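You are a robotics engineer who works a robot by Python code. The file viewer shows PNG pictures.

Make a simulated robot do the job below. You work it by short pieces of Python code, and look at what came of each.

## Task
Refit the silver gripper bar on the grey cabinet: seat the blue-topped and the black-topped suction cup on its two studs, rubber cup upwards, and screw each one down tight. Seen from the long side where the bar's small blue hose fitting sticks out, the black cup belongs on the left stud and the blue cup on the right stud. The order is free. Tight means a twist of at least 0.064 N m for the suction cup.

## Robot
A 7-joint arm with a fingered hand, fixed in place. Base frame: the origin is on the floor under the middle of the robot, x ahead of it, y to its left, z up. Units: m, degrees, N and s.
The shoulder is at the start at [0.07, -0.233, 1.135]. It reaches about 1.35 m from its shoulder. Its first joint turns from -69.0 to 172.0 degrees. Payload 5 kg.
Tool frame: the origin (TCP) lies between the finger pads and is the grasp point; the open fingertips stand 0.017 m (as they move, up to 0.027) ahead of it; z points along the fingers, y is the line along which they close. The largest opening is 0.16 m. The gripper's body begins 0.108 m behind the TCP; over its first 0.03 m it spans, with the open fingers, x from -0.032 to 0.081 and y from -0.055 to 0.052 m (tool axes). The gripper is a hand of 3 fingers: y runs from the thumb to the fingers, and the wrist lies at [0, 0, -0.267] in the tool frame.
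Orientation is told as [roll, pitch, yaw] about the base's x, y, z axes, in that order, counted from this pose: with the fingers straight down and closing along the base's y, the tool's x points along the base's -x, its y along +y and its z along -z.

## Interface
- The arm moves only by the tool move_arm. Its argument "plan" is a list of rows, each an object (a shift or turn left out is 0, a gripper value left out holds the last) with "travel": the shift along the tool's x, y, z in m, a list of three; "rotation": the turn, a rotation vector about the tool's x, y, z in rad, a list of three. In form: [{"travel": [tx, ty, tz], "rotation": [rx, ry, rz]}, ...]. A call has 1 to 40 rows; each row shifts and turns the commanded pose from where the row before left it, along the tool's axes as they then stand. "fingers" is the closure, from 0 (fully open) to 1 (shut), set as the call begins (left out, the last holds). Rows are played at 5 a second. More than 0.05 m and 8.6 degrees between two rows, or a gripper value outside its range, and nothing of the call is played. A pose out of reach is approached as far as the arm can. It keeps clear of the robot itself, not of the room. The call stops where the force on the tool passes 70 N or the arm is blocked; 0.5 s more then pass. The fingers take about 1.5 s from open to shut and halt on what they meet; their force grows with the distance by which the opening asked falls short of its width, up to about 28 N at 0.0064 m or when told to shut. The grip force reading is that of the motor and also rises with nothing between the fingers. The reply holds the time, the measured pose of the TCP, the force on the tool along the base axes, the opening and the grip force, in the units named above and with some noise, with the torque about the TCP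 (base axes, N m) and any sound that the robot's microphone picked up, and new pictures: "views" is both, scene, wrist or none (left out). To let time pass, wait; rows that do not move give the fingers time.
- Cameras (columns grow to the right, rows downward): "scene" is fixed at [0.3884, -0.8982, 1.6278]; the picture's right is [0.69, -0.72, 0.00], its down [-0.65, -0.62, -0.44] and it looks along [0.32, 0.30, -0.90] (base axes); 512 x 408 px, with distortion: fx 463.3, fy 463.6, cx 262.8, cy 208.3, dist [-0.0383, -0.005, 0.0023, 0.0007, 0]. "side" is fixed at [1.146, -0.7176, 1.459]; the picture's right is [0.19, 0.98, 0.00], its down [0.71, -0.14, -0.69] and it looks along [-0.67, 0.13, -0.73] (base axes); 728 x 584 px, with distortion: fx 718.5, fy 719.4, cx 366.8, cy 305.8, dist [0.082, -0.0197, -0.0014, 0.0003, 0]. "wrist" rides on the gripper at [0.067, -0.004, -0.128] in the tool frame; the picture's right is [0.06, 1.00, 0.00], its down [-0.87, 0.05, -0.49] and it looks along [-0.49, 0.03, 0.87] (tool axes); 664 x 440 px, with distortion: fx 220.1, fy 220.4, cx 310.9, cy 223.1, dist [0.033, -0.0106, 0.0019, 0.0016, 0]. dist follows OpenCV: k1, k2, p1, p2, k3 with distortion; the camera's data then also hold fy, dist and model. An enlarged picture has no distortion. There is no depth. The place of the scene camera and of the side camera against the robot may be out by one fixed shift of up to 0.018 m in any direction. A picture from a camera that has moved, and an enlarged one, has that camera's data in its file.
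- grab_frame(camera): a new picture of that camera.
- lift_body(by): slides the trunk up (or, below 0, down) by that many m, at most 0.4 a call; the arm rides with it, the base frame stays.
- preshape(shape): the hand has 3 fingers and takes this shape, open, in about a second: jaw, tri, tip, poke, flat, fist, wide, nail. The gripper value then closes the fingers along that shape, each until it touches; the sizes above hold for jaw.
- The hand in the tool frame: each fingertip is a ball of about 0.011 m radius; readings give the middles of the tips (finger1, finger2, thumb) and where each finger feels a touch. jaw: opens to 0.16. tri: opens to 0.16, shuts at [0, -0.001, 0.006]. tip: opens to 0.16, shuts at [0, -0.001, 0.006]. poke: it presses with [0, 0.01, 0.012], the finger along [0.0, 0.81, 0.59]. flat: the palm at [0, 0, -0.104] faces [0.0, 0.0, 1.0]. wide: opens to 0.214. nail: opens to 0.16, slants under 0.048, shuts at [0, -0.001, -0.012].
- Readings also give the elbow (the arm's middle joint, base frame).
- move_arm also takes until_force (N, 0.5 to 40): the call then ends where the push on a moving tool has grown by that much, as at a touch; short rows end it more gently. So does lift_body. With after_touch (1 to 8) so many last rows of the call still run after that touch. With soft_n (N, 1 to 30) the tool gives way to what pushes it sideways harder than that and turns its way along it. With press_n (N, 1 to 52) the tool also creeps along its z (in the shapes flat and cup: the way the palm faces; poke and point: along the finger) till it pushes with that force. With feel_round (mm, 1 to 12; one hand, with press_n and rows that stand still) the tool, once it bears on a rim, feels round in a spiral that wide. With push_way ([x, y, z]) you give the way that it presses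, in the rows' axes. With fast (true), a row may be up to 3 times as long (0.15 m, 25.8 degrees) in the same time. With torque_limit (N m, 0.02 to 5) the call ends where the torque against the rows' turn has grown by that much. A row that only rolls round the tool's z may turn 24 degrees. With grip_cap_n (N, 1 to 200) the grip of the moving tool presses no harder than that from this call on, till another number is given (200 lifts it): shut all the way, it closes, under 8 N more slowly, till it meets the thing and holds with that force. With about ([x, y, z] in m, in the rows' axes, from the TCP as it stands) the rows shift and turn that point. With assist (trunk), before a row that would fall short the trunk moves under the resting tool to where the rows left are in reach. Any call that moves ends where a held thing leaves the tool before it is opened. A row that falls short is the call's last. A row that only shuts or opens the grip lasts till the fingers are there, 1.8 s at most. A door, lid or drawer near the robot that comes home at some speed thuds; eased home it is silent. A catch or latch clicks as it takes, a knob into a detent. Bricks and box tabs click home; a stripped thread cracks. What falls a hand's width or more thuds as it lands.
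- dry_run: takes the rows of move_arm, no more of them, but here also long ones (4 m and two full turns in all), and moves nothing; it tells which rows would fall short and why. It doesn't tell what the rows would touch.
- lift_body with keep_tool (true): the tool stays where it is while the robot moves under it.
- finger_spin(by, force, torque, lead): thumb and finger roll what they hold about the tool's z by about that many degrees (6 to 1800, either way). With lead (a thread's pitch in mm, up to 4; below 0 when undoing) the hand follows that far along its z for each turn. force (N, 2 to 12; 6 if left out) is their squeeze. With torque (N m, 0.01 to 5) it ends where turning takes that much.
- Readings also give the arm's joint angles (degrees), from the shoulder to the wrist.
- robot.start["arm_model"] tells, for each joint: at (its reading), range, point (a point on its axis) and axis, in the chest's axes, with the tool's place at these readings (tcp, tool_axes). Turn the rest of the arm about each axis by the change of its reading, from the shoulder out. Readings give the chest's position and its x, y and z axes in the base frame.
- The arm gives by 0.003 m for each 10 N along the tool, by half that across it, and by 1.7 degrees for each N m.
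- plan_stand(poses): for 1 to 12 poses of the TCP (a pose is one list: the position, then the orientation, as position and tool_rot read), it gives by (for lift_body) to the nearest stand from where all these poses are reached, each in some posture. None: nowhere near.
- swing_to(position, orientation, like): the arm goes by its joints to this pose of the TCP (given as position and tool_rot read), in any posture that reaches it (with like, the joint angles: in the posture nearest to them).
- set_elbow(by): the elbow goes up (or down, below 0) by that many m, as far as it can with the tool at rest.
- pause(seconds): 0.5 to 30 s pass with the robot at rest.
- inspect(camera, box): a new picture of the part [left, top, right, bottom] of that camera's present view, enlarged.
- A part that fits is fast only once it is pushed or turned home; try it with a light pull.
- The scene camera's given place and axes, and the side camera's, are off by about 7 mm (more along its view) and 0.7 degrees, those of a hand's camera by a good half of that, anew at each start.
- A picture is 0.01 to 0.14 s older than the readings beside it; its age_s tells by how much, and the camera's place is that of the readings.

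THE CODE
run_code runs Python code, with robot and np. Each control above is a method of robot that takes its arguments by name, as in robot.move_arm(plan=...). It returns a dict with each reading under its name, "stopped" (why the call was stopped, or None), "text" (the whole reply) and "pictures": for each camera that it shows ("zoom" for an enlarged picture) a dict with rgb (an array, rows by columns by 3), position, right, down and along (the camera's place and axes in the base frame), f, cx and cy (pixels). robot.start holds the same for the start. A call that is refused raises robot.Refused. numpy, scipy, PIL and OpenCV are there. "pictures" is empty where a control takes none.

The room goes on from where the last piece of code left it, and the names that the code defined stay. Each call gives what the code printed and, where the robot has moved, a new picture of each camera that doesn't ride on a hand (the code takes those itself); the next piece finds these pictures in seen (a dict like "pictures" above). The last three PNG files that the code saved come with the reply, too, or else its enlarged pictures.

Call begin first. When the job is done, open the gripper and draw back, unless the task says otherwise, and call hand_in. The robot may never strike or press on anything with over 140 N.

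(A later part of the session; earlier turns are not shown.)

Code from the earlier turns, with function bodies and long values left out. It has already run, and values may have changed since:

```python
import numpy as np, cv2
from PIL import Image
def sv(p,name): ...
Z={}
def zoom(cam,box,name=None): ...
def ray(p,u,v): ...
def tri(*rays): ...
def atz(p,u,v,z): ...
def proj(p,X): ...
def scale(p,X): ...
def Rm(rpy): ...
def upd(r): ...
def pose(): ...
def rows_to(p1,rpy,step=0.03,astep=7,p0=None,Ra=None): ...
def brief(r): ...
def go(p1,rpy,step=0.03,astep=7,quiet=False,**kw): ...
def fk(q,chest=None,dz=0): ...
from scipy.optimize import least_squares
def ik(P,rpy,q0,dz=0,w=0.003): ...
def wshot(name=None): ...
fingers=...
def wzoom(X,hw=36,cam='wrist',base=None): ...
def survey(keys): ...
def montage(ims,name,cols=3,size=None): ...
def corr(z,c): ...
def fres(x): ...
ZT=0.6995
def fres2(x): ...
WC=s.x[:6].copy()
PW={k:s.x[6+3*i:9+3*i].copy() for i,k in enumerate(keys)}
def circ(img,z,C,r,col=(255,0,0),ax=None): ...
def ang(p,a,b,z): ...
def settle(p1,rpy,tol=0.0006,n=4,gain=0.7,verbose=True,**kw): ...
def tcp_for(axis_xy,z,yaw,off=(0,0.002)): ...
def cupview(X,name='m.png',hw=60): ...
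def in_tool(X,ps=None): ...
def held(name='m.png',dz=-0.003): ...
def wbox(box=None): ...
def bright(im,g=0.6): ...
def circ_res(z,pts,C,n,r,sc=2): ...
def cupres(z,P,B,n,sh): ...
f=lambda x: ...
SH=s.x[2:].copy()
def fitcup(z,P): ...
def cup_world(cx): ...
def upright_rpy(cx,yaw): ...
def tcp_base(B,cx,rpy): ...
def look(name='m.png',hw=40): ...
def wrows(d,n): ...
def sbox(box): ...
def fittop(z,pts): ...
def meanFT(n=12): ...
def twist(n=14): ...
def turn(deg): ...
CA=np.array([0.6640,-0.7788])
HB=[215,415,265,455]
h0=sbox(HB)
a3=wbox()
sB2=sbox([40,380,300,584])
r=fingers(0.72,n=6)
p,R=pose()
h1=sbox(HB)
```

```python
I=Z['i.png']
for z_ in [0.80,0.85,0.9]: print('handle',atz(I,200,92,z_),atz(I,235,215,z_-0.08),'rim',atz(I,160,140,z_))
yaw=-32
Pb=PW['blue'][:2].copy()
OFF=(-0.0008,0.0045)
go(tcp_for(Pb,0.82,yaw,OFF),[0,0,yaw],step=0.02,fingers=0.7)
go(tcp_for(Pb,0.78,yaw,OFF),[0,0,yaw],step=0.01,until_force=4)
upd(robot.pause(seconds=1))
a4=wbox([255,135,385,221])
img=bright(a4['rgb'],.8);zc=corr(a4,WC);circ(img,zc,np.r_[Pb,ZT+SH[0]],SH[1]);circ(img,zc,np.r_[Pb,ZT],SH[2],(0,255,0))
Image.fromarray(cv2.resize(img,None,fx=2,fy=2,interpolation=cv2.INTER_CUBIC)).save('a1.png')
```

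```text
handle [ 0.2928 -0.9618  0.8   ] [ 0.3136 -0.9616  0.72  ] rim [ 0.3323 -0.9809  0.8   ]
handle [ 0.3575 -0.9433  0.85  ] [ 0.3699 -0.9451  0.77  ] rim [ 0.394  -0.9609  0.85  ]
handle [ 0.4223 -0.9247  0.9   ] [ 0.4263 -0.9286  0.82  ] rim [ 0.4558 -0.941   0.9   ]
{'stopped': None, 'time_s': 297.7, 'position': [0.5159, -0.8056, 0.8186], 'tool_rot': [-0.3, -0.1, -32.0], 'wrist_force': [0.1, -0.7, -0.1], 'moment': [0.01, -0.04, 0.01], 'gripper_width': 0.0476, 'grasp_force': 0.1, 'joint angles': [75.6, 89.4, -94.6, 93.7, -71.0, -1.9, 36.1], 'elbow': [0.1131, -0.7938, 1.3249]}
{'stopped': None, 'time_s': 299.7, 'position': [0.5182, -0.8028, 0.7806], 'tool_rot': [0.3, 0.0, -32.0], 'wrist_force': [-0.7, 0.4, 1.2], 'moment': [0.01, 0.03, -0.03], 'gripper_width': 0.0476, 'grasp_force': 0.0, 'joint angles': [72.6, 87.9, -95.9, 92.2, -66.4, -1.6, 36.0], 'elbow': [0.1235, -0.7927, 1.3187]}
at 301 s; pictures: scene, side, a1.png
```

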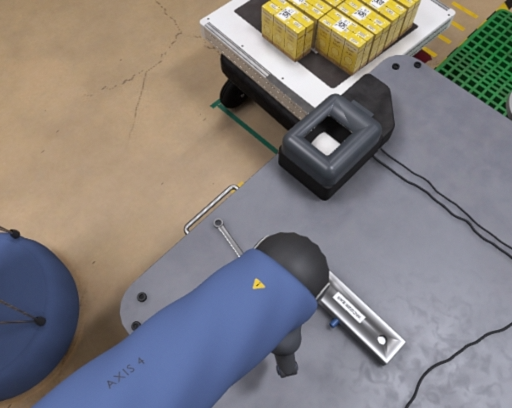

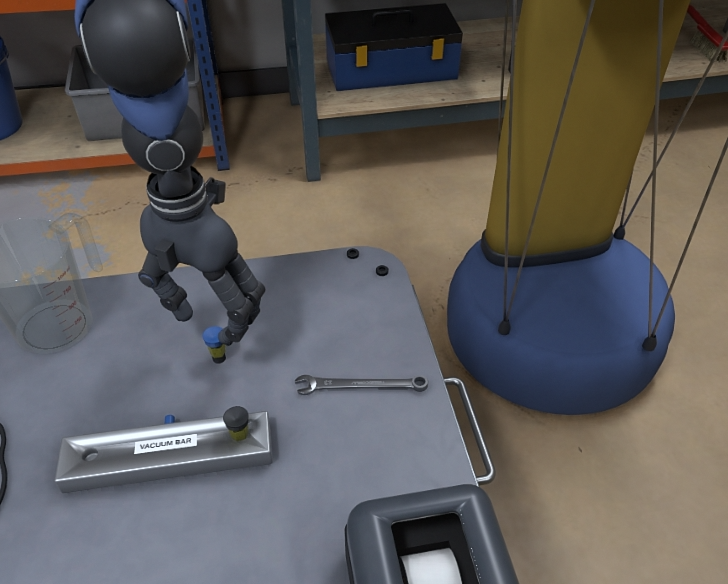

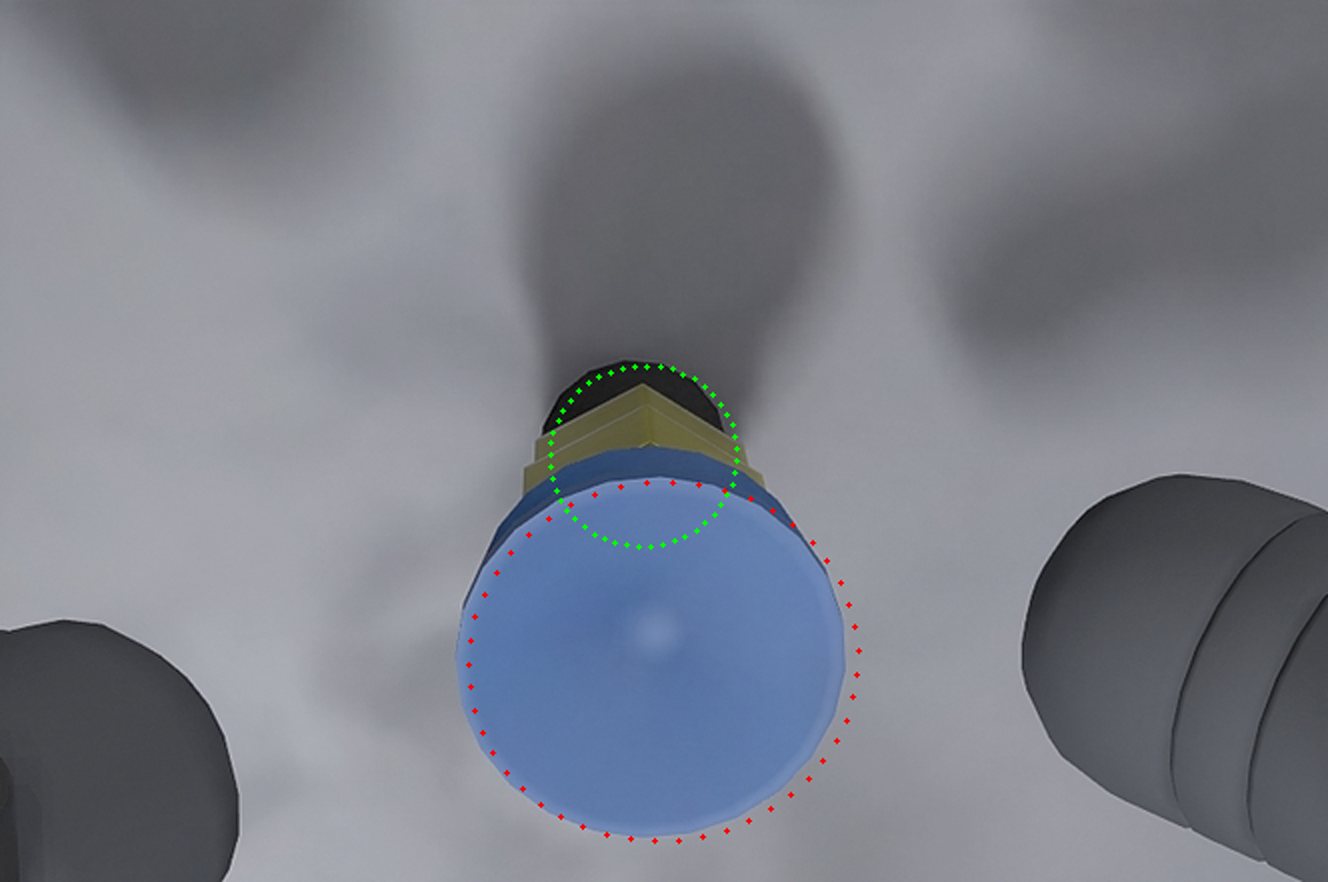

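```python
zc=corr(a4,WC)
Pb=atz(zc,651/2,656/2,ZT+SH[0])[:2]+ (np.r_[Pb,0]-atz(zc,664.5/2,662/2,ZT+SH[0]))[:2];print(Pb)
OFF=(-0.0008,0.0038)
T=tcp_for(Pb,0.7325,yaw,OFF)
go(T,[0,0,yaw],step=0.005,until_force=4)
settle(T,[0,0,yaw],tol=0.0007,n=6,gain=0.5)
r=fingers(0.82,n=5);print(r['position'],r.get('touch'),in_tool(np.r_[Pb,0.726]))
a5=wbox()
Image.fromarray(cv2.resize(bright(a5['rgb'],.8),None,fx=2,fy=2,interpolation=cv2.INTER_CUBIC)).save('a1.png')
```

```text
[ 0.5199 -0.8009]
{'stopped': None, 'time_s': 303.1, 'position': [0.5172, -0.8013, 0.7345], 'tool_rot': [-0.2, 0.4, -32.0], 'wrist_force': [-0.8, -0.4, -0.3], 'moment': [0.0, -0.01, 0.01], 'gripper_width': 0.0476, 'grasp_force': 0.2, 'joint angles': [68.8, 85.6, -97.4, 89.7, -61.6, -1.8, 35.8], 'elbow': [0.142, -0.7917, 1.308]}
  err mm [ 0.  -2.3 -2. ] [-0.2 -0.4  0. ]
  err mm [-0.5 -0.6  1.5] [-0.2 -0.4  0. ]
  err mm [-0.1 -0.1 -1.2] [ 0.2  0.3 -0.1]
  err mm [0.  1.9 1.1] [ 0.2  0.3 -0.1]
  err mm [ 0.3 -0.2  0.4] [-0.2  0.2  0.1]
{'stopped': None, 'time_s': 305.9, 'position': [0.5169, -0.8034, 0.7321], 'tool_rot': [-0.2, -0.2, -31.9], 'wrist_force': [0.3, -0.2, -0.2], 'moment': [-0.02, 0.01, -0.01], 'gripper_width': 0.0476, 'grasp_force': 0.0, 'joint angles': [68.5, 85.7, -97.4, 89.8, -61.1, -2.1, 35.8], 'elbow': [0.145, -0.7891, 1.308]}
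[0.517, -0.8034, 0.7321] None [-0.0011  0.0037  0.0061]
at 308 s; pictures: scene, side, a1.png
```

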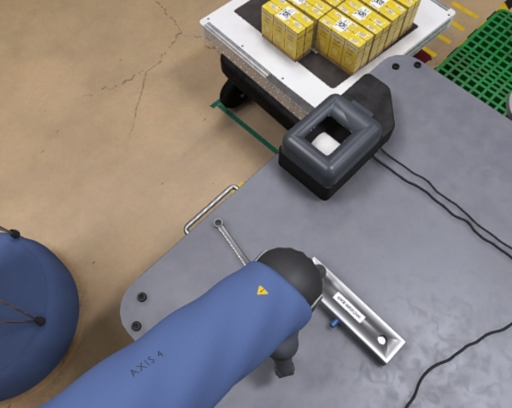

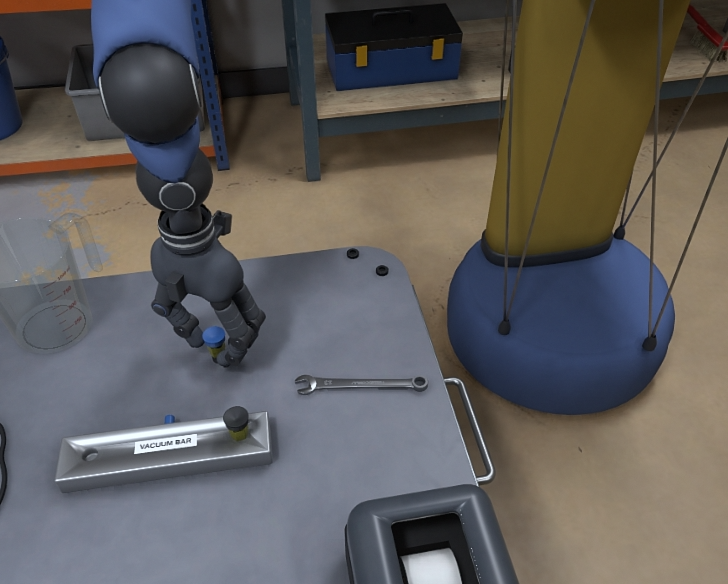

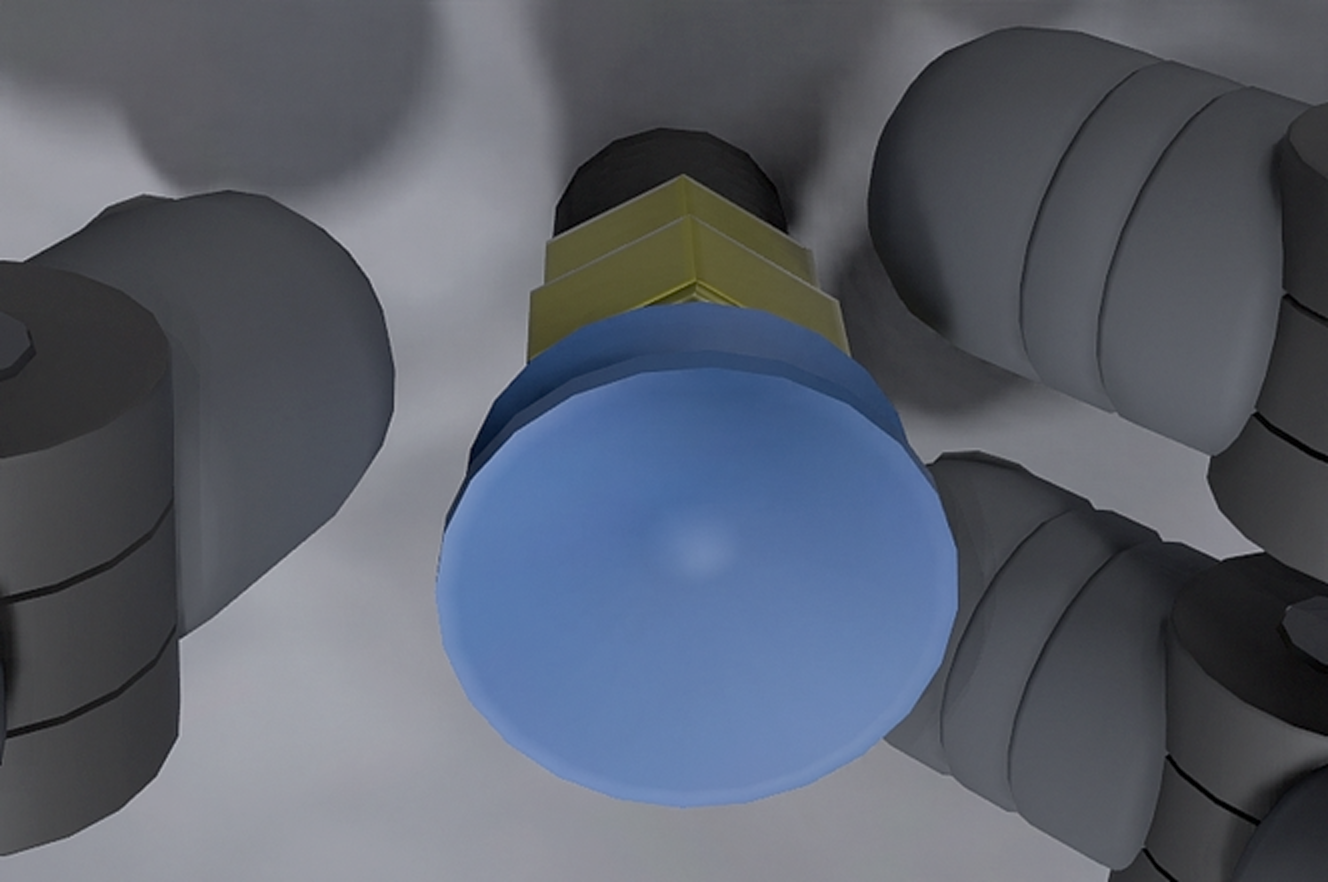

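```python
r=fingers(1.0,n=10,grip_cap_n=5);print(r['gripper_width'],r['fingertips'],r.get('touch'))
r=fingers(1.0,n=4,grip_cap_n=11);print(r['gripper_width'],r['grasp_force'],r['fingertips'],r.get('touch'))
p,R=pose()
go(p+[0,0,0.075],[0,0,yaw],step=0.008)
go([0.60,-0.86,0.807],[0,0,0],step=0.02)
go([0.663,-0.953,0.80],[0,0,0],step=0.02)
r=upd(robot.pause(seconds=1));print(r['gripper_width'],r['grasp_force'],r['fingertips'],r.get('touch'))
a6=wbox();Image.fromarray(cv2.resize(bright(a6['rgb'],.8),None,fx=2,fy=2,interpolation=cv2.INTER_CUBIC)).save('a1.png')
a7=wbox([270,135,360,195]);sv(a7,'a2.png')
```

```text
0.0098 [[0.0148, 0.0178, 0.0052], [-0.0147, 0.0169, 0.007], [0.0002, -0.0164, 0.0062]] [[0.0087, 0.0108, 0.006], [-0.0103, 0.0094, 0.0073], [-0.0001, -0.0055, 0.0049]]
0.0096 10.7 [[0.0153, 0.0144, 0.0065], [-0.0155, 0.0156, 0.007], [0.0002, -0.0164, 0.0062]] [[0.008, 0.011, 0.0058], [-0.0107, 0.0085, 0.0062], [0.0, -0.0059, 0.0054]]
{'stopped': None, 'time_s': 313.8, 'position': [0.5195, -0.8037, 0.8091], 'tool_rot': [-0.2, 0.4, -32.1], 'wrist_force': [-0.7, 0.1, -0.4], 'moment': [0.02, -0.03, -0.03], 'gripper_width': 0.0097, 'grasp_force': 11.1, 'joint angles': [72.0, 88.7, -92.0, 93.0, -70.3, -1.7, 36.0], 'elbow': [0.1188, -0.7947, 1.3236]}
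{'stopped': None, 'time_s': 315.9, 'position': [0.6006, -0.8589, 0.8061], 'tool_rot': [0.4, -0.3, 0.1], 'wrist_force': [0.1, -0.1, 0.6], 'moment': [0.0, -0.02, -0.01], 'gripper_width': 0.0102, 'grasp_force': 11.6, 'joint angles': [76.0, 80.4, -94.7, 76.2, -71.0, 2.2, -3.8], 'elbow': [0.1997, -0.7797, 1.3105]}
{'stopped': None, 'time_s': 318.2, 'position': [0.6596, -0.9543, 0.7987], 'tool_rot': [-0.1, 0.2, 0.1], 'wrist_force': [0.8, 0.3, -0.8], 'moment': [-0.02, 0.0, 0.0], 'gripper_width': 0.0102, 'grasp_force': 10.9, 'joint angles': [77.9, 69.3, -96.4, 48.3, -73.6, 8.0, -19.6], 'elbow': [0.2976, -0.7454, 1.2807]}
0.0102 10.9 [[0.0149, 0.0147, 0.0052], [-0.0143, 0.0158, 0.0054], [-0.0002, -0.0147, 0.0053]] [[0.0074, 0.0109, 0.0045], [-0.0094, 0.0087, 0.006], [0.0007, -0.0057, 0.0049]]
at 319 s; pictures: scene, side, a1.png, a2.png
```

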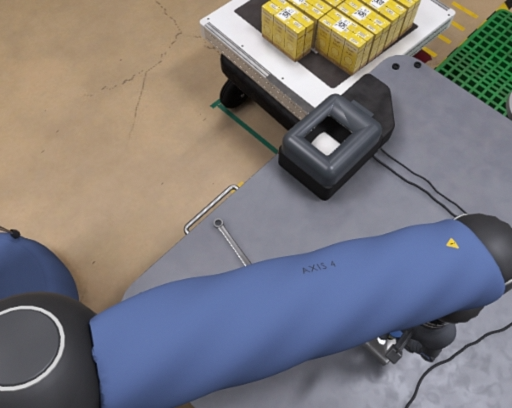

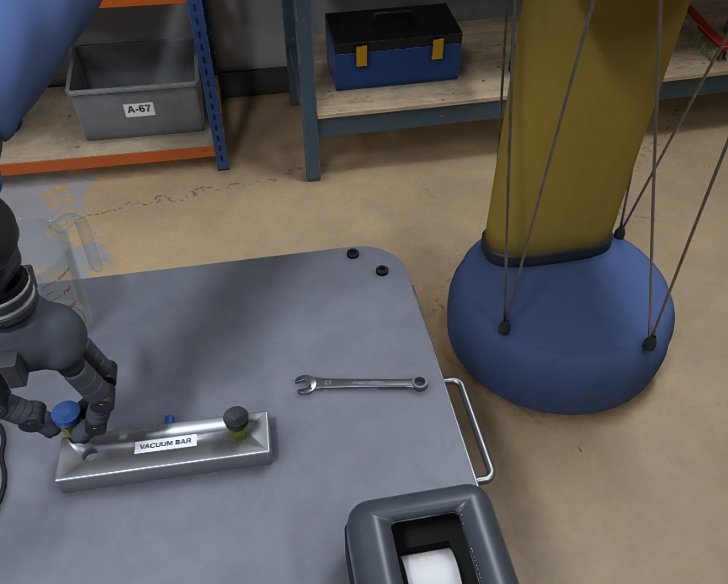

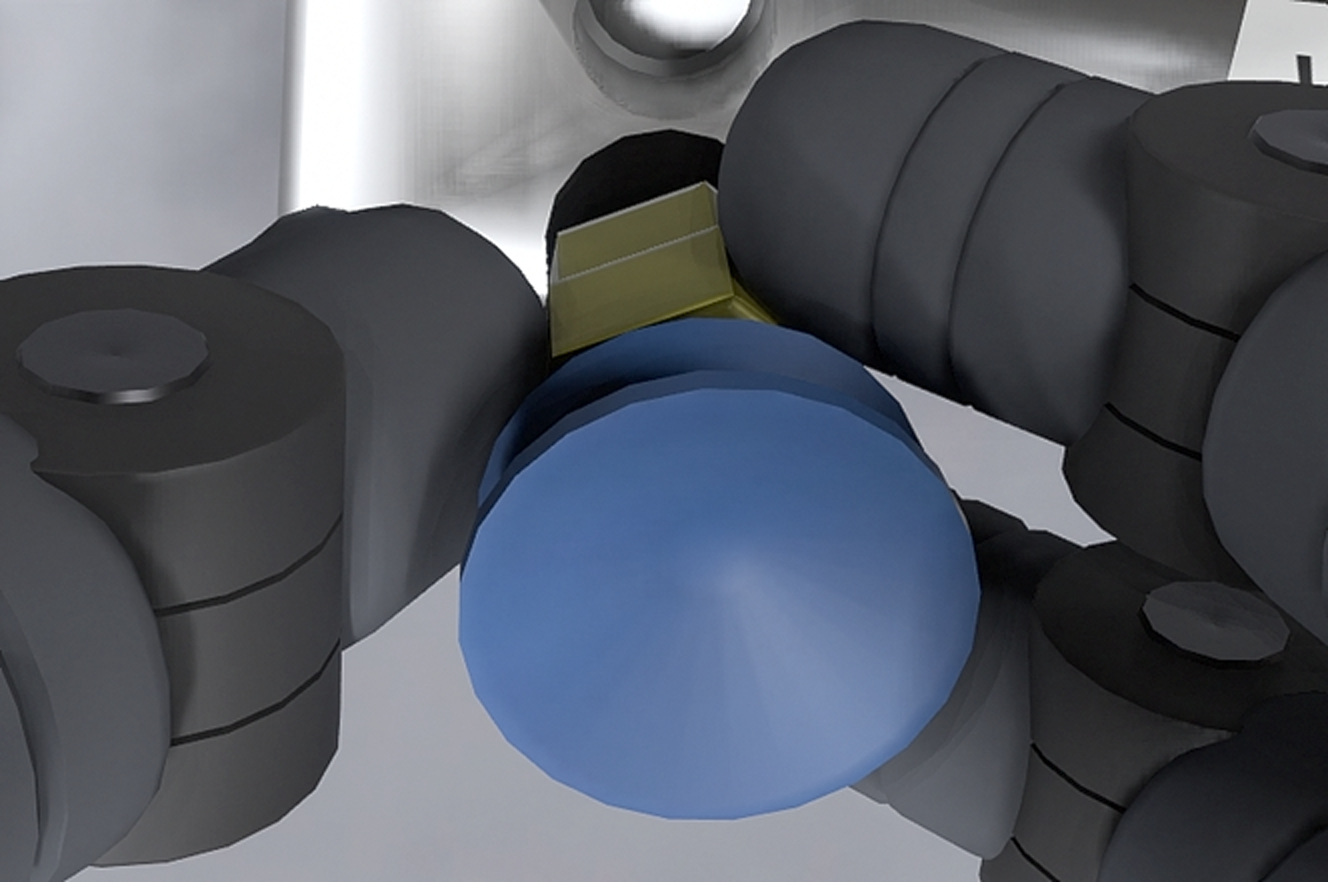

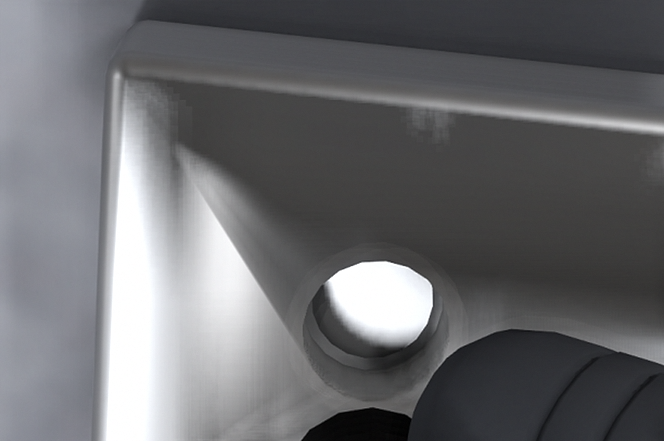

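```python
P2={'top':[(720,388),(620,408),(520,470),(478,525),(460,620),(475,690),(540,768),(640,813),(730,820),(840,790),(945,700),(979,590),(966,525),(900,440),(800,397)],
'base':[(668,129),(620,140),(580,166),(553,205),(545,250),(712,138)],'bel':[(715,318),(610,340),(520,405),(810,335),(880,385)]}
cb=fitcup(a6,P2)
zc=corr(a7,WC)
hp=[(375,261),(340,270),(314,297),(303,330),(312,365),(340,390),(375,399),(430,283),(447,320),(405,265)]
for zz in [0.7252,0.7265]:
    s=least_squares(lambda x:circ_res(zc,hp,np.array([x[0],x[1],zz]),np.array([0,0,1.]),x[2],sc=1),[0.66,-0.95,0.009],x_scale=.001);print(zz,s.x,np.abs(s.fun).max())
hB1=zoom('side',[50,430,130,494],'h2.png')
```

```text
base in tool [-0.0027  0.0018  0.0307] lean (top toward tool x,y) deg [-1.3181  1.7186] res 0.00016422260093705045 base in world [ 0.6621 -0.9525  0.768 ] axis [0.0264 0.0318 0.9991]
0.7252 [ 0.6595 -0.9503  0.0089] 0.00010996382610693918
0.7265 [ 0.6591 -0.9504  0.0088] 0.00010923030234949796
at 319 s; pictures: h2.png
```

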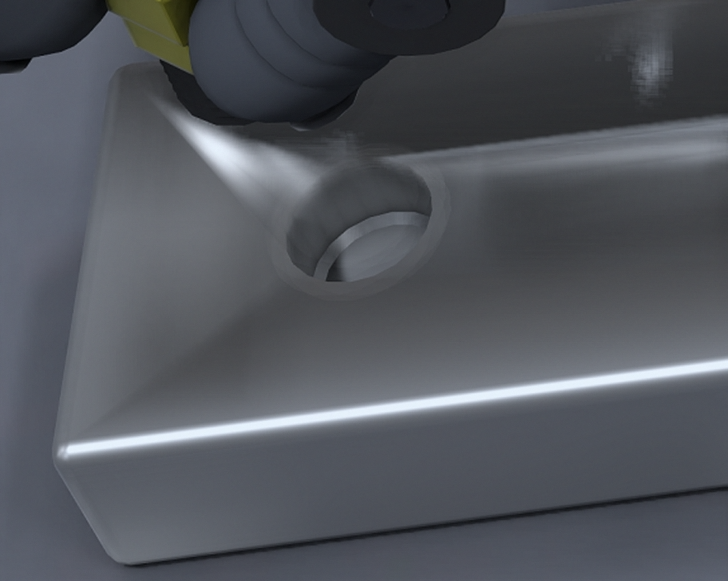

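```python
HBp=np.array([0.6594,-0.9501,0.7260])
rp=upright_rpy(cb,0);print(rp)
T=tcp_base(HBp+[0,0,0.003],cb,rp)
go(T,rp,step=0.005,until_force=3)
settle(T,rp,tol=0.0006,n=8,gain=0.5)
upd(robot.pause(seconds=0.5))
print(cup_world(cb))
a,b=look()
```

```text
[np.float64(1.7180395741400667), np.float64(-1.3172651253120482), 0]
{'stopped': None, 'time_s': 322.1, 'position': [0.6571, -0.9504, 0.7614], 'tool_rot': [1.5, -1.3, 0.0], 'wrist_force': [-0.2, 0.3, -0.3], 'moment': [-0.02, 0.02, 0.0], 'gripper_width': 0.0102, 'grasp_force': 11.5, 'joint angles': [73.4, 69.1, -95.3, 47.4, -69.5, 10.9, -19.7], 'elbow': [0.2949, -0.7438, 1.2635]}
  err mm [-1.1 -2.5 -1.8] [-0.22 -0.02 -0.  ]
  err mm [-0.6 -1.5 -0.6] [0.09 0.28 0.21]
  err mm [-0.4  0.4 -0.8] [-0.12  0.09 -0.2 ]
  err mm [-0.3  0.5 -0.3] [-0.12  0.09 -0.2 ]
  err mm [ 0.1  0.  -0. ] [-0.12  0.09 -0.2 ]
{'stopped': None, 'time_s': 325.4, 'position': [0.6559, -0.9529, 0.7596], 'tool_rot': [1.6, -1.4, -0.2], 'wrist_force': [0.4, 0.0, -1.0], 'moment': [0.04, 0.0, 0.03], 'gripper_width': 0.0098, 'grasp_force': 11.4, 'joint angles': [73.1, 68.9, -95.2, 46.7, -69.4, 11.4, -19.8], 'elbow': [0.2967, -0.7432, 1.2624]}
(array([ 0.6593, -0.9502,  0.729 ]), array([-0.0014,  0.0021,  1.    ]))
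at 326 s; pictures: scene, side, m.png
```

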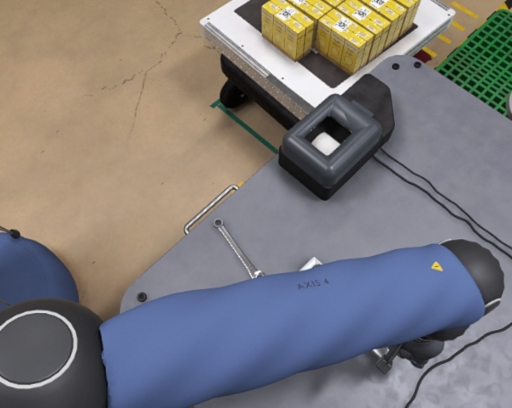

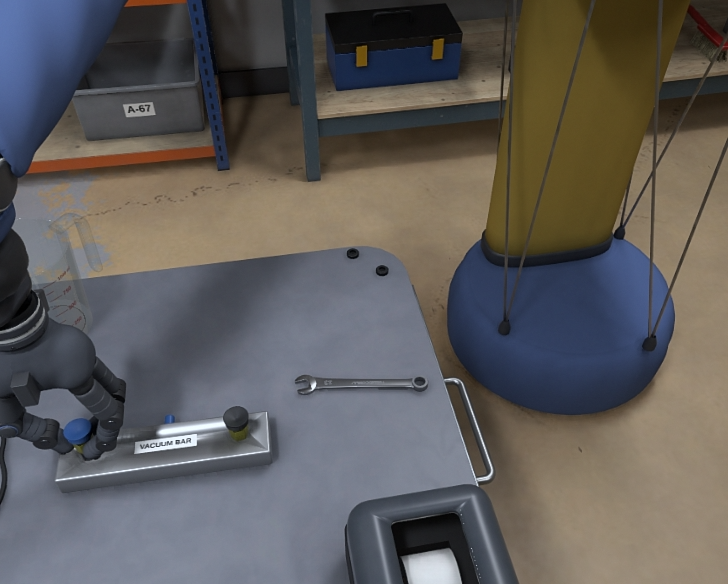

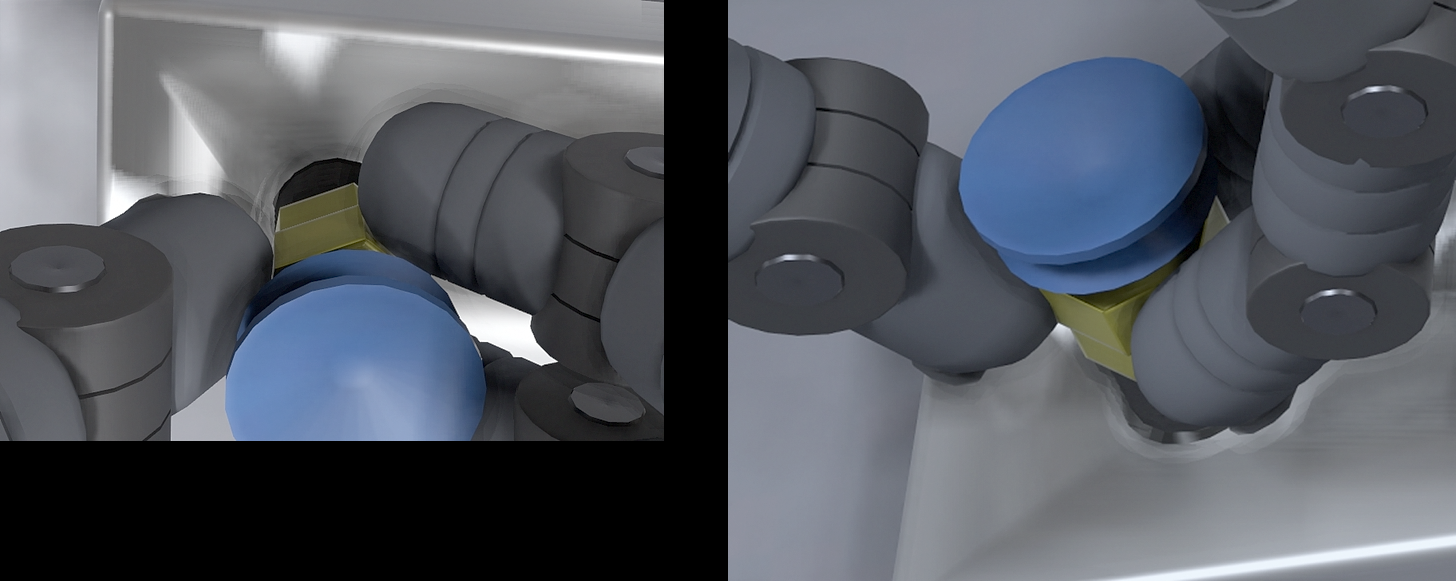

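```python
r=upd(robot.move_arm(plan=wrows([0,0,-0.0128],16),until_force=2.5));print(r['text'])
r=upd(robot.pause(seconds=0.8));print(r['mean force'],cup_world(cb))
a,b=look()
```

```text
time_s: 329.4
position: [0.6564, -0.9533, 0.7479]
tool_rot: [1.6, -1.4, -0.2]
wrist_force: [0.2, 0.6, -1.9]
moment: [-0.02, 0.01, -0.01]
gripper_width: 0.0097
grasp_force: 11.4
shape: tip
fingertips: [[0.0149, 0.0147, 0.0052], [-0.0154, 0.0155, 0.0062], [0.0003, -0.0146, 0.0043]]
touch: [[0.0075, 0.0113, 0.0045], [-0.0095, 0.0093, 0.0058], [0.0004, -0.0055, 0.0043]]
joint angles: [72.1, 68.3, -95.1, 45.9, -68.6, 11.8, -19.9]
elbow: [0.3036, -0.7421, 1.2545]
joints allow a turn about the tool's z of: [210.0, -170.0]
trunk travel left (down, up): [-0.724, 0.216]
chest position: [0.0053, -0.0093, 1.3341]
chest axes: [[1.0, 0.0, -0.0036], [0.0, 1.0, 0.0072], [0.0036, -0.0072, 1.0]]
stopped in row 15: the force on the tool changed by as much as was asked; the commanded pose now lies on the row's line, as far along as the tool got
[0.31, 0.16, -1.66] (array([ 0.6598, -0.9506,  0.7173]), array([-0.0014,  0.0021,  1.    ]))
at 330 s; pictures: scene, side, m.png
```

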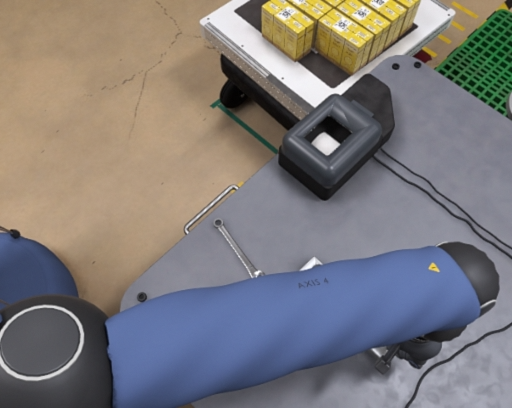

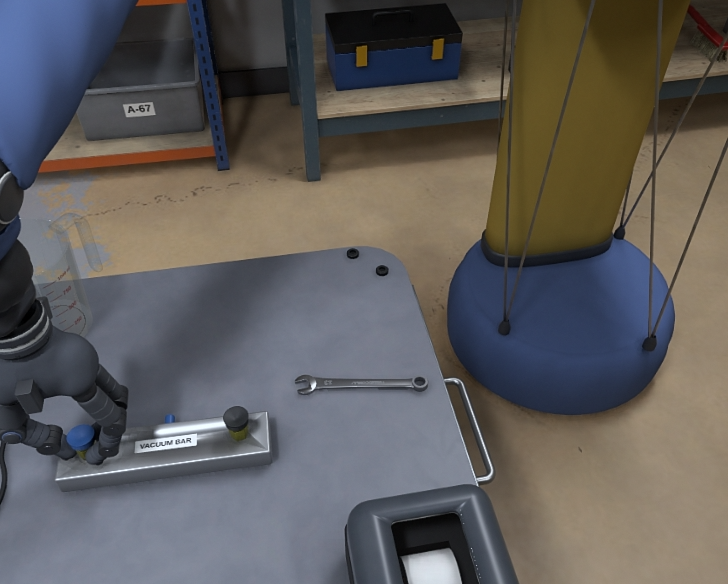

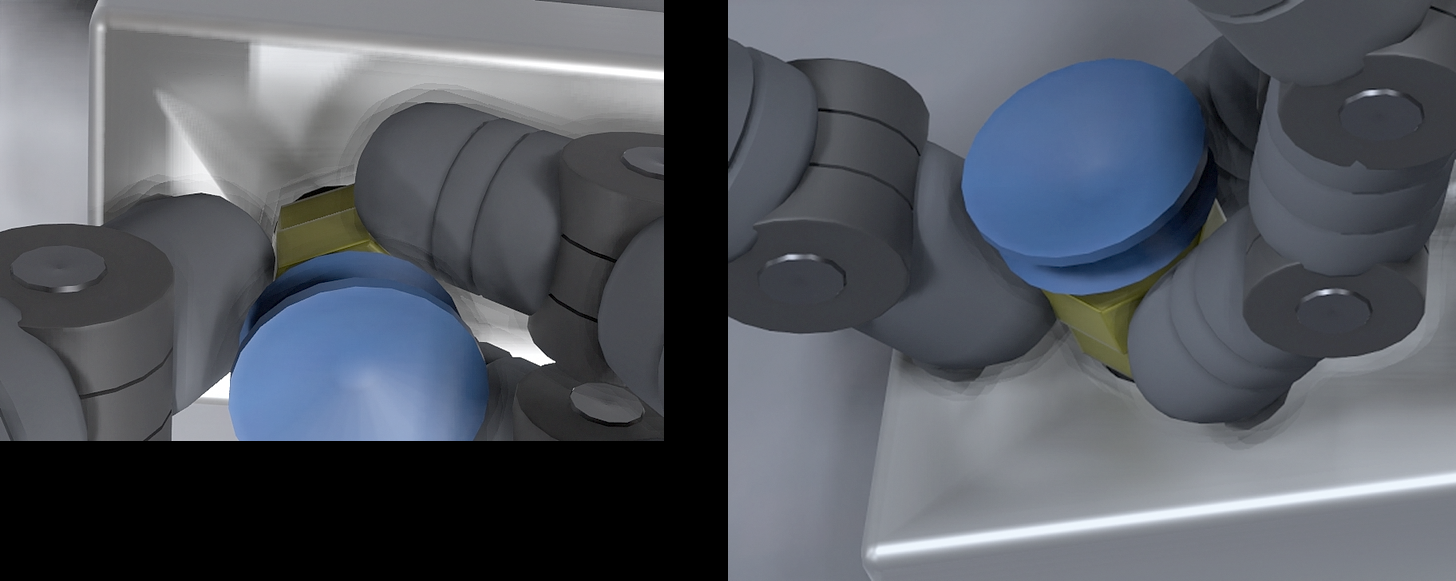

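```python
r=fingers(0.8,n=5);print(r['position'],r['gripper_width'],r.get('touch'),r['mean force'])
T=tcp_for([0.6596,-0.9504],0.7505,0,(-0.001,0.0012))
go(T,[0,0,0],astep=1.5)
settle(T,[0,0,0],tol=0.0008,n=5,gain=0.5)
SB2=[50,415,130,479]
u0=sbox(SB2)
r=upd(robot.finger_spin(by=360,force=6,torque=0.05,lead=1.0));print(r['text'])
r=fingers(0.8,n=4)
u1=sbox(SB2)
montage([bright(u0['rgb'],.7),bright(u1['rgb'],.7)],'s.png',cols=2)
```

```text
[0.6569, -0.9522, 0.7492] 0.0313 None [0.12, 0.14, -0.28]
{'stopped': None, 'time_s': 333.7, 'position': [0.6592, -0.9522, 0.7482], 'tool_rot': [0.5, 0.2, 0.3], 'wrist_force': [-0.6, -0.2, 0.3], 'moment': [0.02, -0.01, 0.0], 'gripper_width': 0.0313, 'grasp_force': 0.1, 'joint angles': [72.8, 67.4, -95.9, 45.4, -69.6, 10.3, -20.0], 'elbow': [0.3093, -0.7371, 1.2559]}
  err mm [-0.6  0.6  2.3] [ 0.5 -0.2  0.3]
  err mm [ 0.7 -0.2 -0.4] [0.3 0.1 0.3]
  err mm [ 0.8 -0.2  0. ] [-0.1 -0.3 -0.1]
  err mm [ 0.8 -0.1 -0.1] [-0.1 -0.3 -0.1]
  err mm [0.3 0.8 0.5] [-0.   0.3 -0.1]
{'stopped': None, 'time_s': 337.2, 'position': [0.6583, -0.9523, 0.7499], 'tool_rot': [0.0, -0.3, -0.1], 'wrist_force': [0.3, -0.5, -0.5], 'moment': [-0.01, -0.03, -0.01], 'gripper_width': 0.0313, 'grasp_force': 0.0, 'joint angles': [72.7, 68.0, -95.4, 46.8, -69.0, 9.5, -18.9], 'elbow': [0.3011, -0.74, 1.2576]}
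time_s: 356.2
position: [0.6596, -0.9491, 0.7488]
tool_rot: [0.0, 0.0, -179.7]
wrist_force: [0.0, 0.4, -0.9]
mean force: [0.58, -0.92, -0.46]
moment: [-0.02, 0.01, 0.03]
gripper_width: 0.0134
grasp_force: 0.1
shape: tip
fingertips: [[0.0151, 0.0119, 0.0052], [-0.0152, 0.0173, 0.0071], [-0.0002, -0.0194, 0.0038]]
touch: [[0.0067, 0.0076, 0.0038], -, [-0.0008, -0.0115, -0.0044]]
joint angles: [49.8, 63.7, -43.7, 39.6, -82.3, -17.7, 147.4]
elbow: [0.2945, -0.7257, 1.1782]
trunk travel left (down, up): [-0.724, 0.216]
chest position: [0.0055, -0.0098, 1.3309]
chest axes: [[1.0, 0.0, -0.0035], [0.0, 1.0, 0.007], [0.0035, -0.007, 1.0]]
fingers rolled: 360.0
strokes: 3
at 358 s; pictures: scene, side, s.png
```

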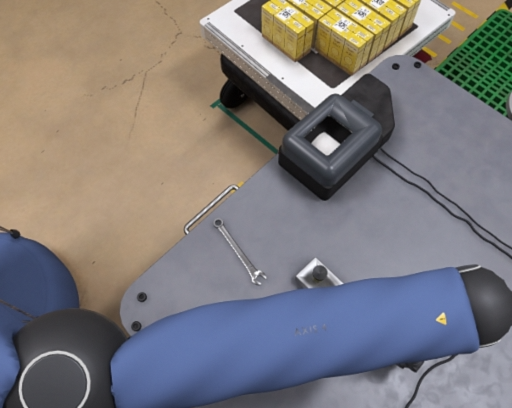

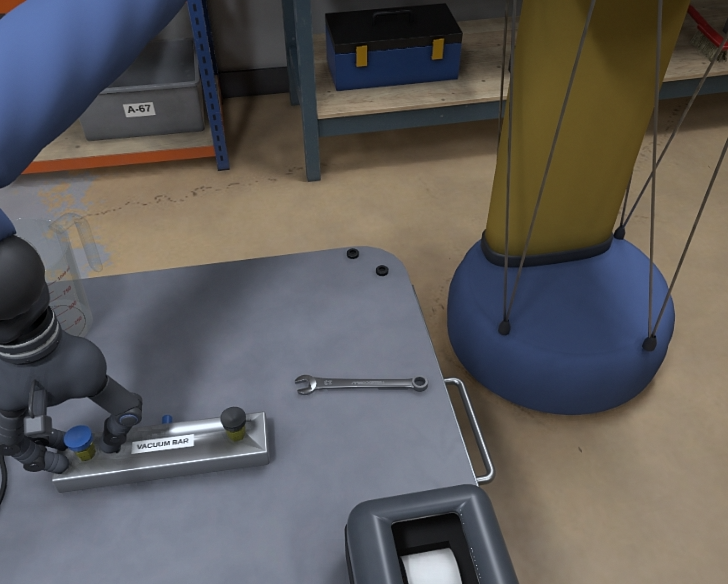

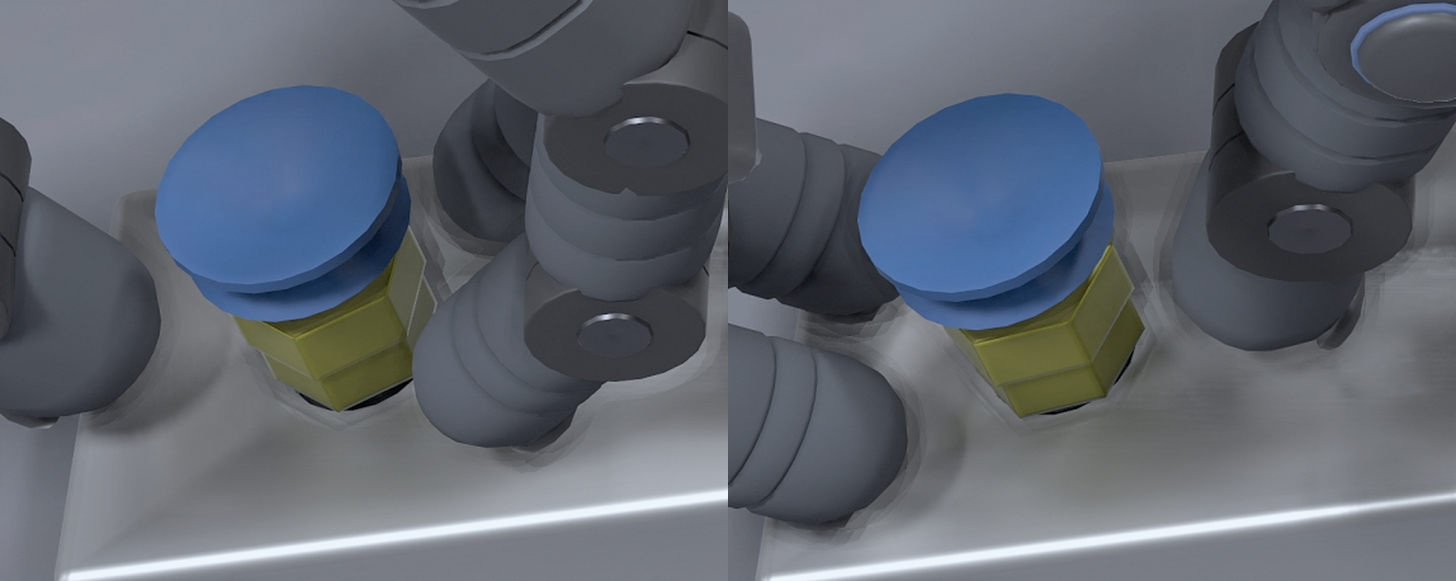

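```python
r=fingers(0.7,n=4)
go([0.660,-0.953,0.753],[0,0,-179.7],step=0.003)
go([0.660,-0.953,0.753],[0,0,-90],astep=7)
go([0.660,-0.953,0.753],[0,0,0],astep=7)
r=upd(robot.set_elbow(by=0.08));brief(r)
upd(robot.pause(seconds=1))
a6=wbox();Image.fromarray(cv2.resize(bright(a6['rgb'],.8),None,fx=2,fy=2,interpolation=cv2.INTER_CUBIC)).save('a1.png')
def bluetop(z,zt):
    im=z['rgb'].astype(float);m=((im[...,2]>im[...,0]*1.35)&(im[...,2]>70)).astype(np.uint8)
    n,l,st,_=cv2.connectedComponentsWithStats(m);k=1+np.argmax(st[1:,4])
    c=max(cv2.findContours((l==k).astype(np.uint8),cv2.RETR_EXTERNAL,cv2.CHAIN_APPROX_NONE)[0],key=len)[:,0]
    y0,y1=c[:,1].min(),c[:,1].max();c=c[c[:,1]>y0+0.52*(y1-y0)][::4]
    zc=corr(z,WC);p,R=z['pose']
    s=least_squares(lambda x:circ_res(zc,c,np.array([x[0],x[1],zt]),np.array([0,0,1.]),x[2],sc=1),[p[0],p[1],0.0143],x_scale=.001)
    print('blue top',s.x,'in tool',R.T@(np.r_[s.x[:2],zt]-p),'res',np.abs(s.fun).max());return s.x[:2]
CB=bluetop(a6,0.7645)
```

```text
{'stopped': None, 'time_s': 359.8, 'position': [0.6597, -0.9539, 0.7522], 'tool_rot': [-0.1, -0.1, -179.8], 'wrist_force': [-0.3, 0.2, 0.5], 'moment': [0.0, 0.01, 0.02], 'gripper_width': 0.0476, 'grasp_force': 0.1, 'joint angles': [50.7, 63.5, -43.9, 38.4, -82.6, -17.9, 146.6], 'elbow': [0.2986, -0.7261, 1.1786]}
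{'stopped': None, 'time_s': 362.8, 'position': [0.6597, -0.951, 0.7551], 'tool_rot': [0.2, -0.2, -90.0], 'wrist_force': [-0.7, -0.6, 0.4], 'moment': [0.0, -0.01, 0.06], 'gripper_width': 0.0476, 'grasp_force': 0.2, 'joint angles': [54.5, 65.8, -55.8, 41.8, -79.8, -10.3, 60.9], 'elbow': [0.2922, -0.7325, 1.2]}
{'stopped': None, 'time_s': 365.7, 'position': [0.6614, -0.9544, 0.7511], 'tool_rot': [0.2, 0.1, -0.2], 'wrist_force': [-0.6, 0.0, 0.6], 'moment': [-0.01, 0.02, -0.02], 'gripper_width': 0.0476, 'grasp_force': 0.0, 'joint angles': [61.7, 66.3, -71.8, 41.6, -76.3, -1.5, -26.5], 'elbow': [0.3026, -0.734, 1.2185]}
{'stopped': None, 'time_s': 367.9, 'position': [0.6603, -0.9531, 0.7522], 'tool_rot': [0.2, 0.1, -0.3], 'wrist_force': [0.0, -0.3, 0.5], 'moment': [0.0, 0.0, 0.0], 'gripper_width': 0.0477, 'grasp_force': 0.0, 'joint angles': [88.7, 66.4, -125.9, 50.3, -59.3, 22.1, -9.4], 'elbow': [0.3225, -0.7339, 1.2991]}
blue top [ 0.6584 -0.9537  0.0143] in tool [ 0.0018 -0.0007 -0.0127] res 0.0001266491582100522
at 369 s; pictures: scene, side, a1.png
```

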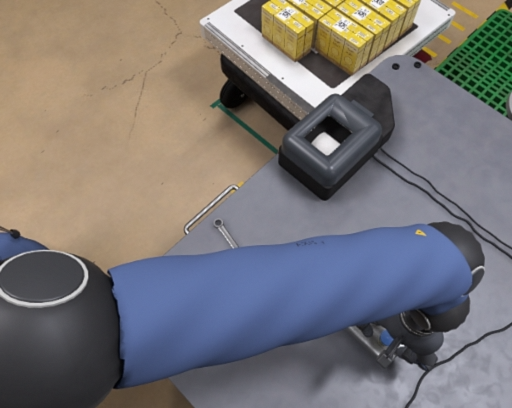

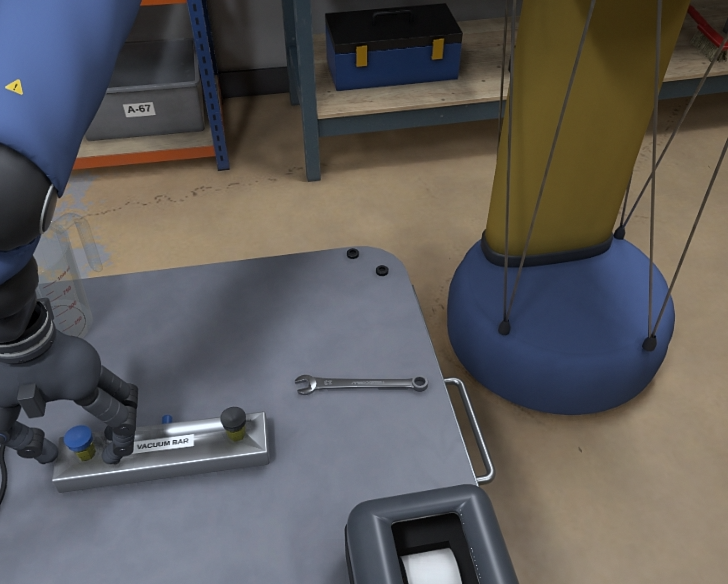

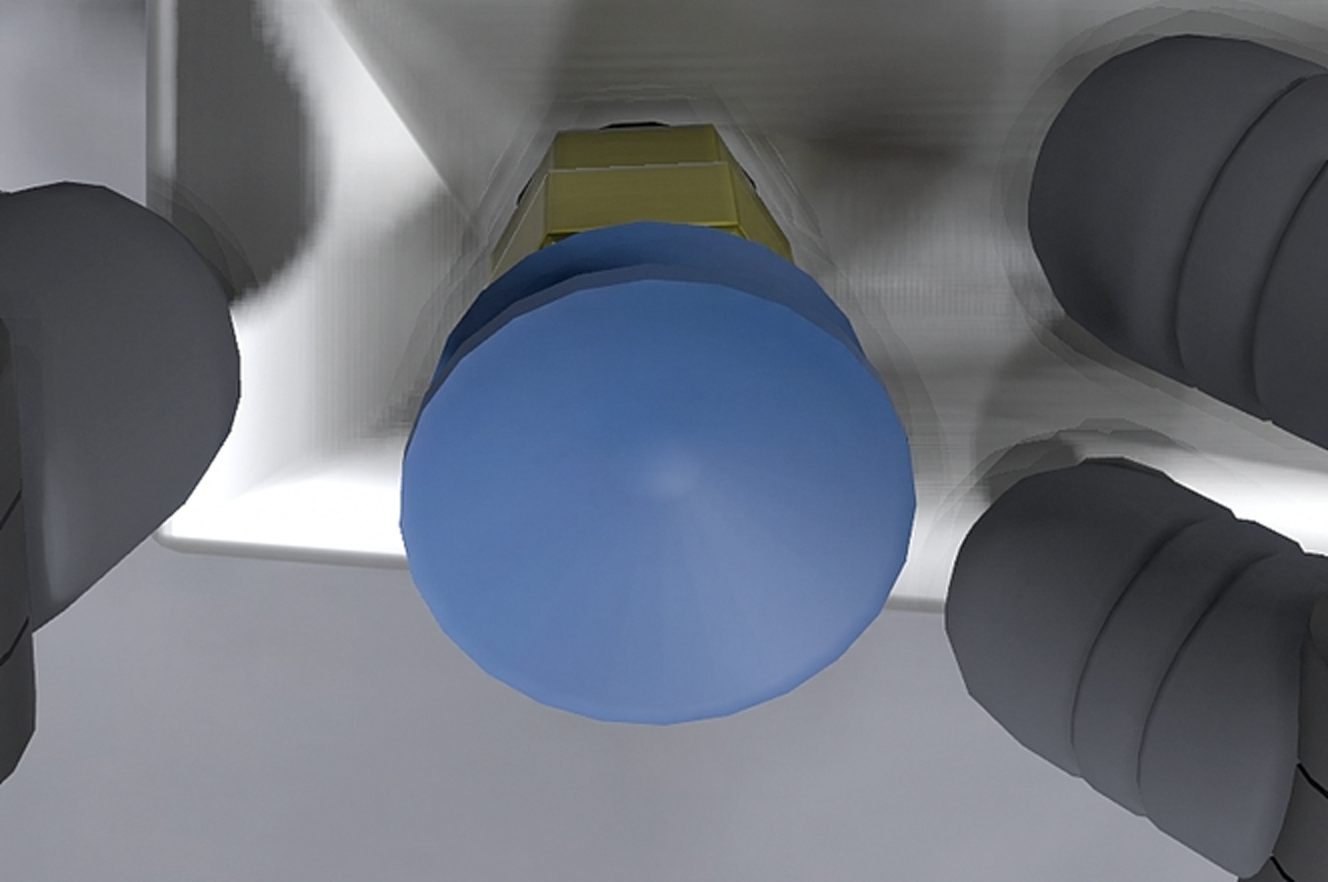

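```python
T=tcp_for(CB,0.7497,0,(-0.0008,0.0015))
settle(T,[0,0,0],tol=0.0009,n=5,gain=0.7,verbose=False)
r=fingers(0.8,n=4)
r=upd(robot.finger_spin(by=360,force=6,torque=0.05,lead=1.0));print(r['text'])
r=fingers(0.72,n=5)
u2=sbox(SB2)
montage([bright(u1['rgb'],.7),bright(u2['rgb'],.7)],'s.png',cols=2)
```

```text
{'stopped': None, 'time_s': 373.0, 'position': [0.6562, -0.9553, 0.7491], 'tool_rot': [-0.3, 0.3, 0.1], 'wrist_force': [0.0, 0.0, 0.6], 'moment': [-0.02, 0.0, 0.02], 'gripper_width': 0.0477, 'grasp_force': 0.0, 'joint angles': [88.6, 66.6, -125.8, 50.6, -59.2, 21.4, -9.9], 'elbow': [0.32, -0.7349, 1.3013]}
time_s: 401.6
position: [0.6607, -0.956, 0.7487]
tool_rot: [0.1, -1.0, -144.9]
wrist_force: [1.2, -0.9, 0.2]
mean force: [0.38, -0.28, -0.59]
moment: [-0.03, 0.0, 0.04]
gripper_width: 0.0136
grasp_force: 0.0
shape: tip
fingertips: [[0.0144, 0.0154, 0.0062], [-0.015, 0.0193, 0.0065], [-0.0003, -0.0192, 0.0044]]
touch: [-, [-0.0148, 0.0101, 0.0069], [-0.004, -0.0102, -0.0009]]
joint angles: [60.8, 66.4, -69.5, 42.2, -77.2, -4.0, 118.4]
elbow: [0.2996, -0.7352, 1.2177]
trunk travel left (down, up): [-0.718, 0.222]
chest position: [0.0052, -0.0094, 1.3274]
chest axes: [[1.0, 0.0, -0.0035], [0.0, 1.0, 0.0071], [0.0035, -0.0071, 1.0]]
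fingers rolled: 336.0
strokes: 4
stopped: the twist at the wrist rose to the torque asked for
at 403 s; pictures: scene, side, s.png
```

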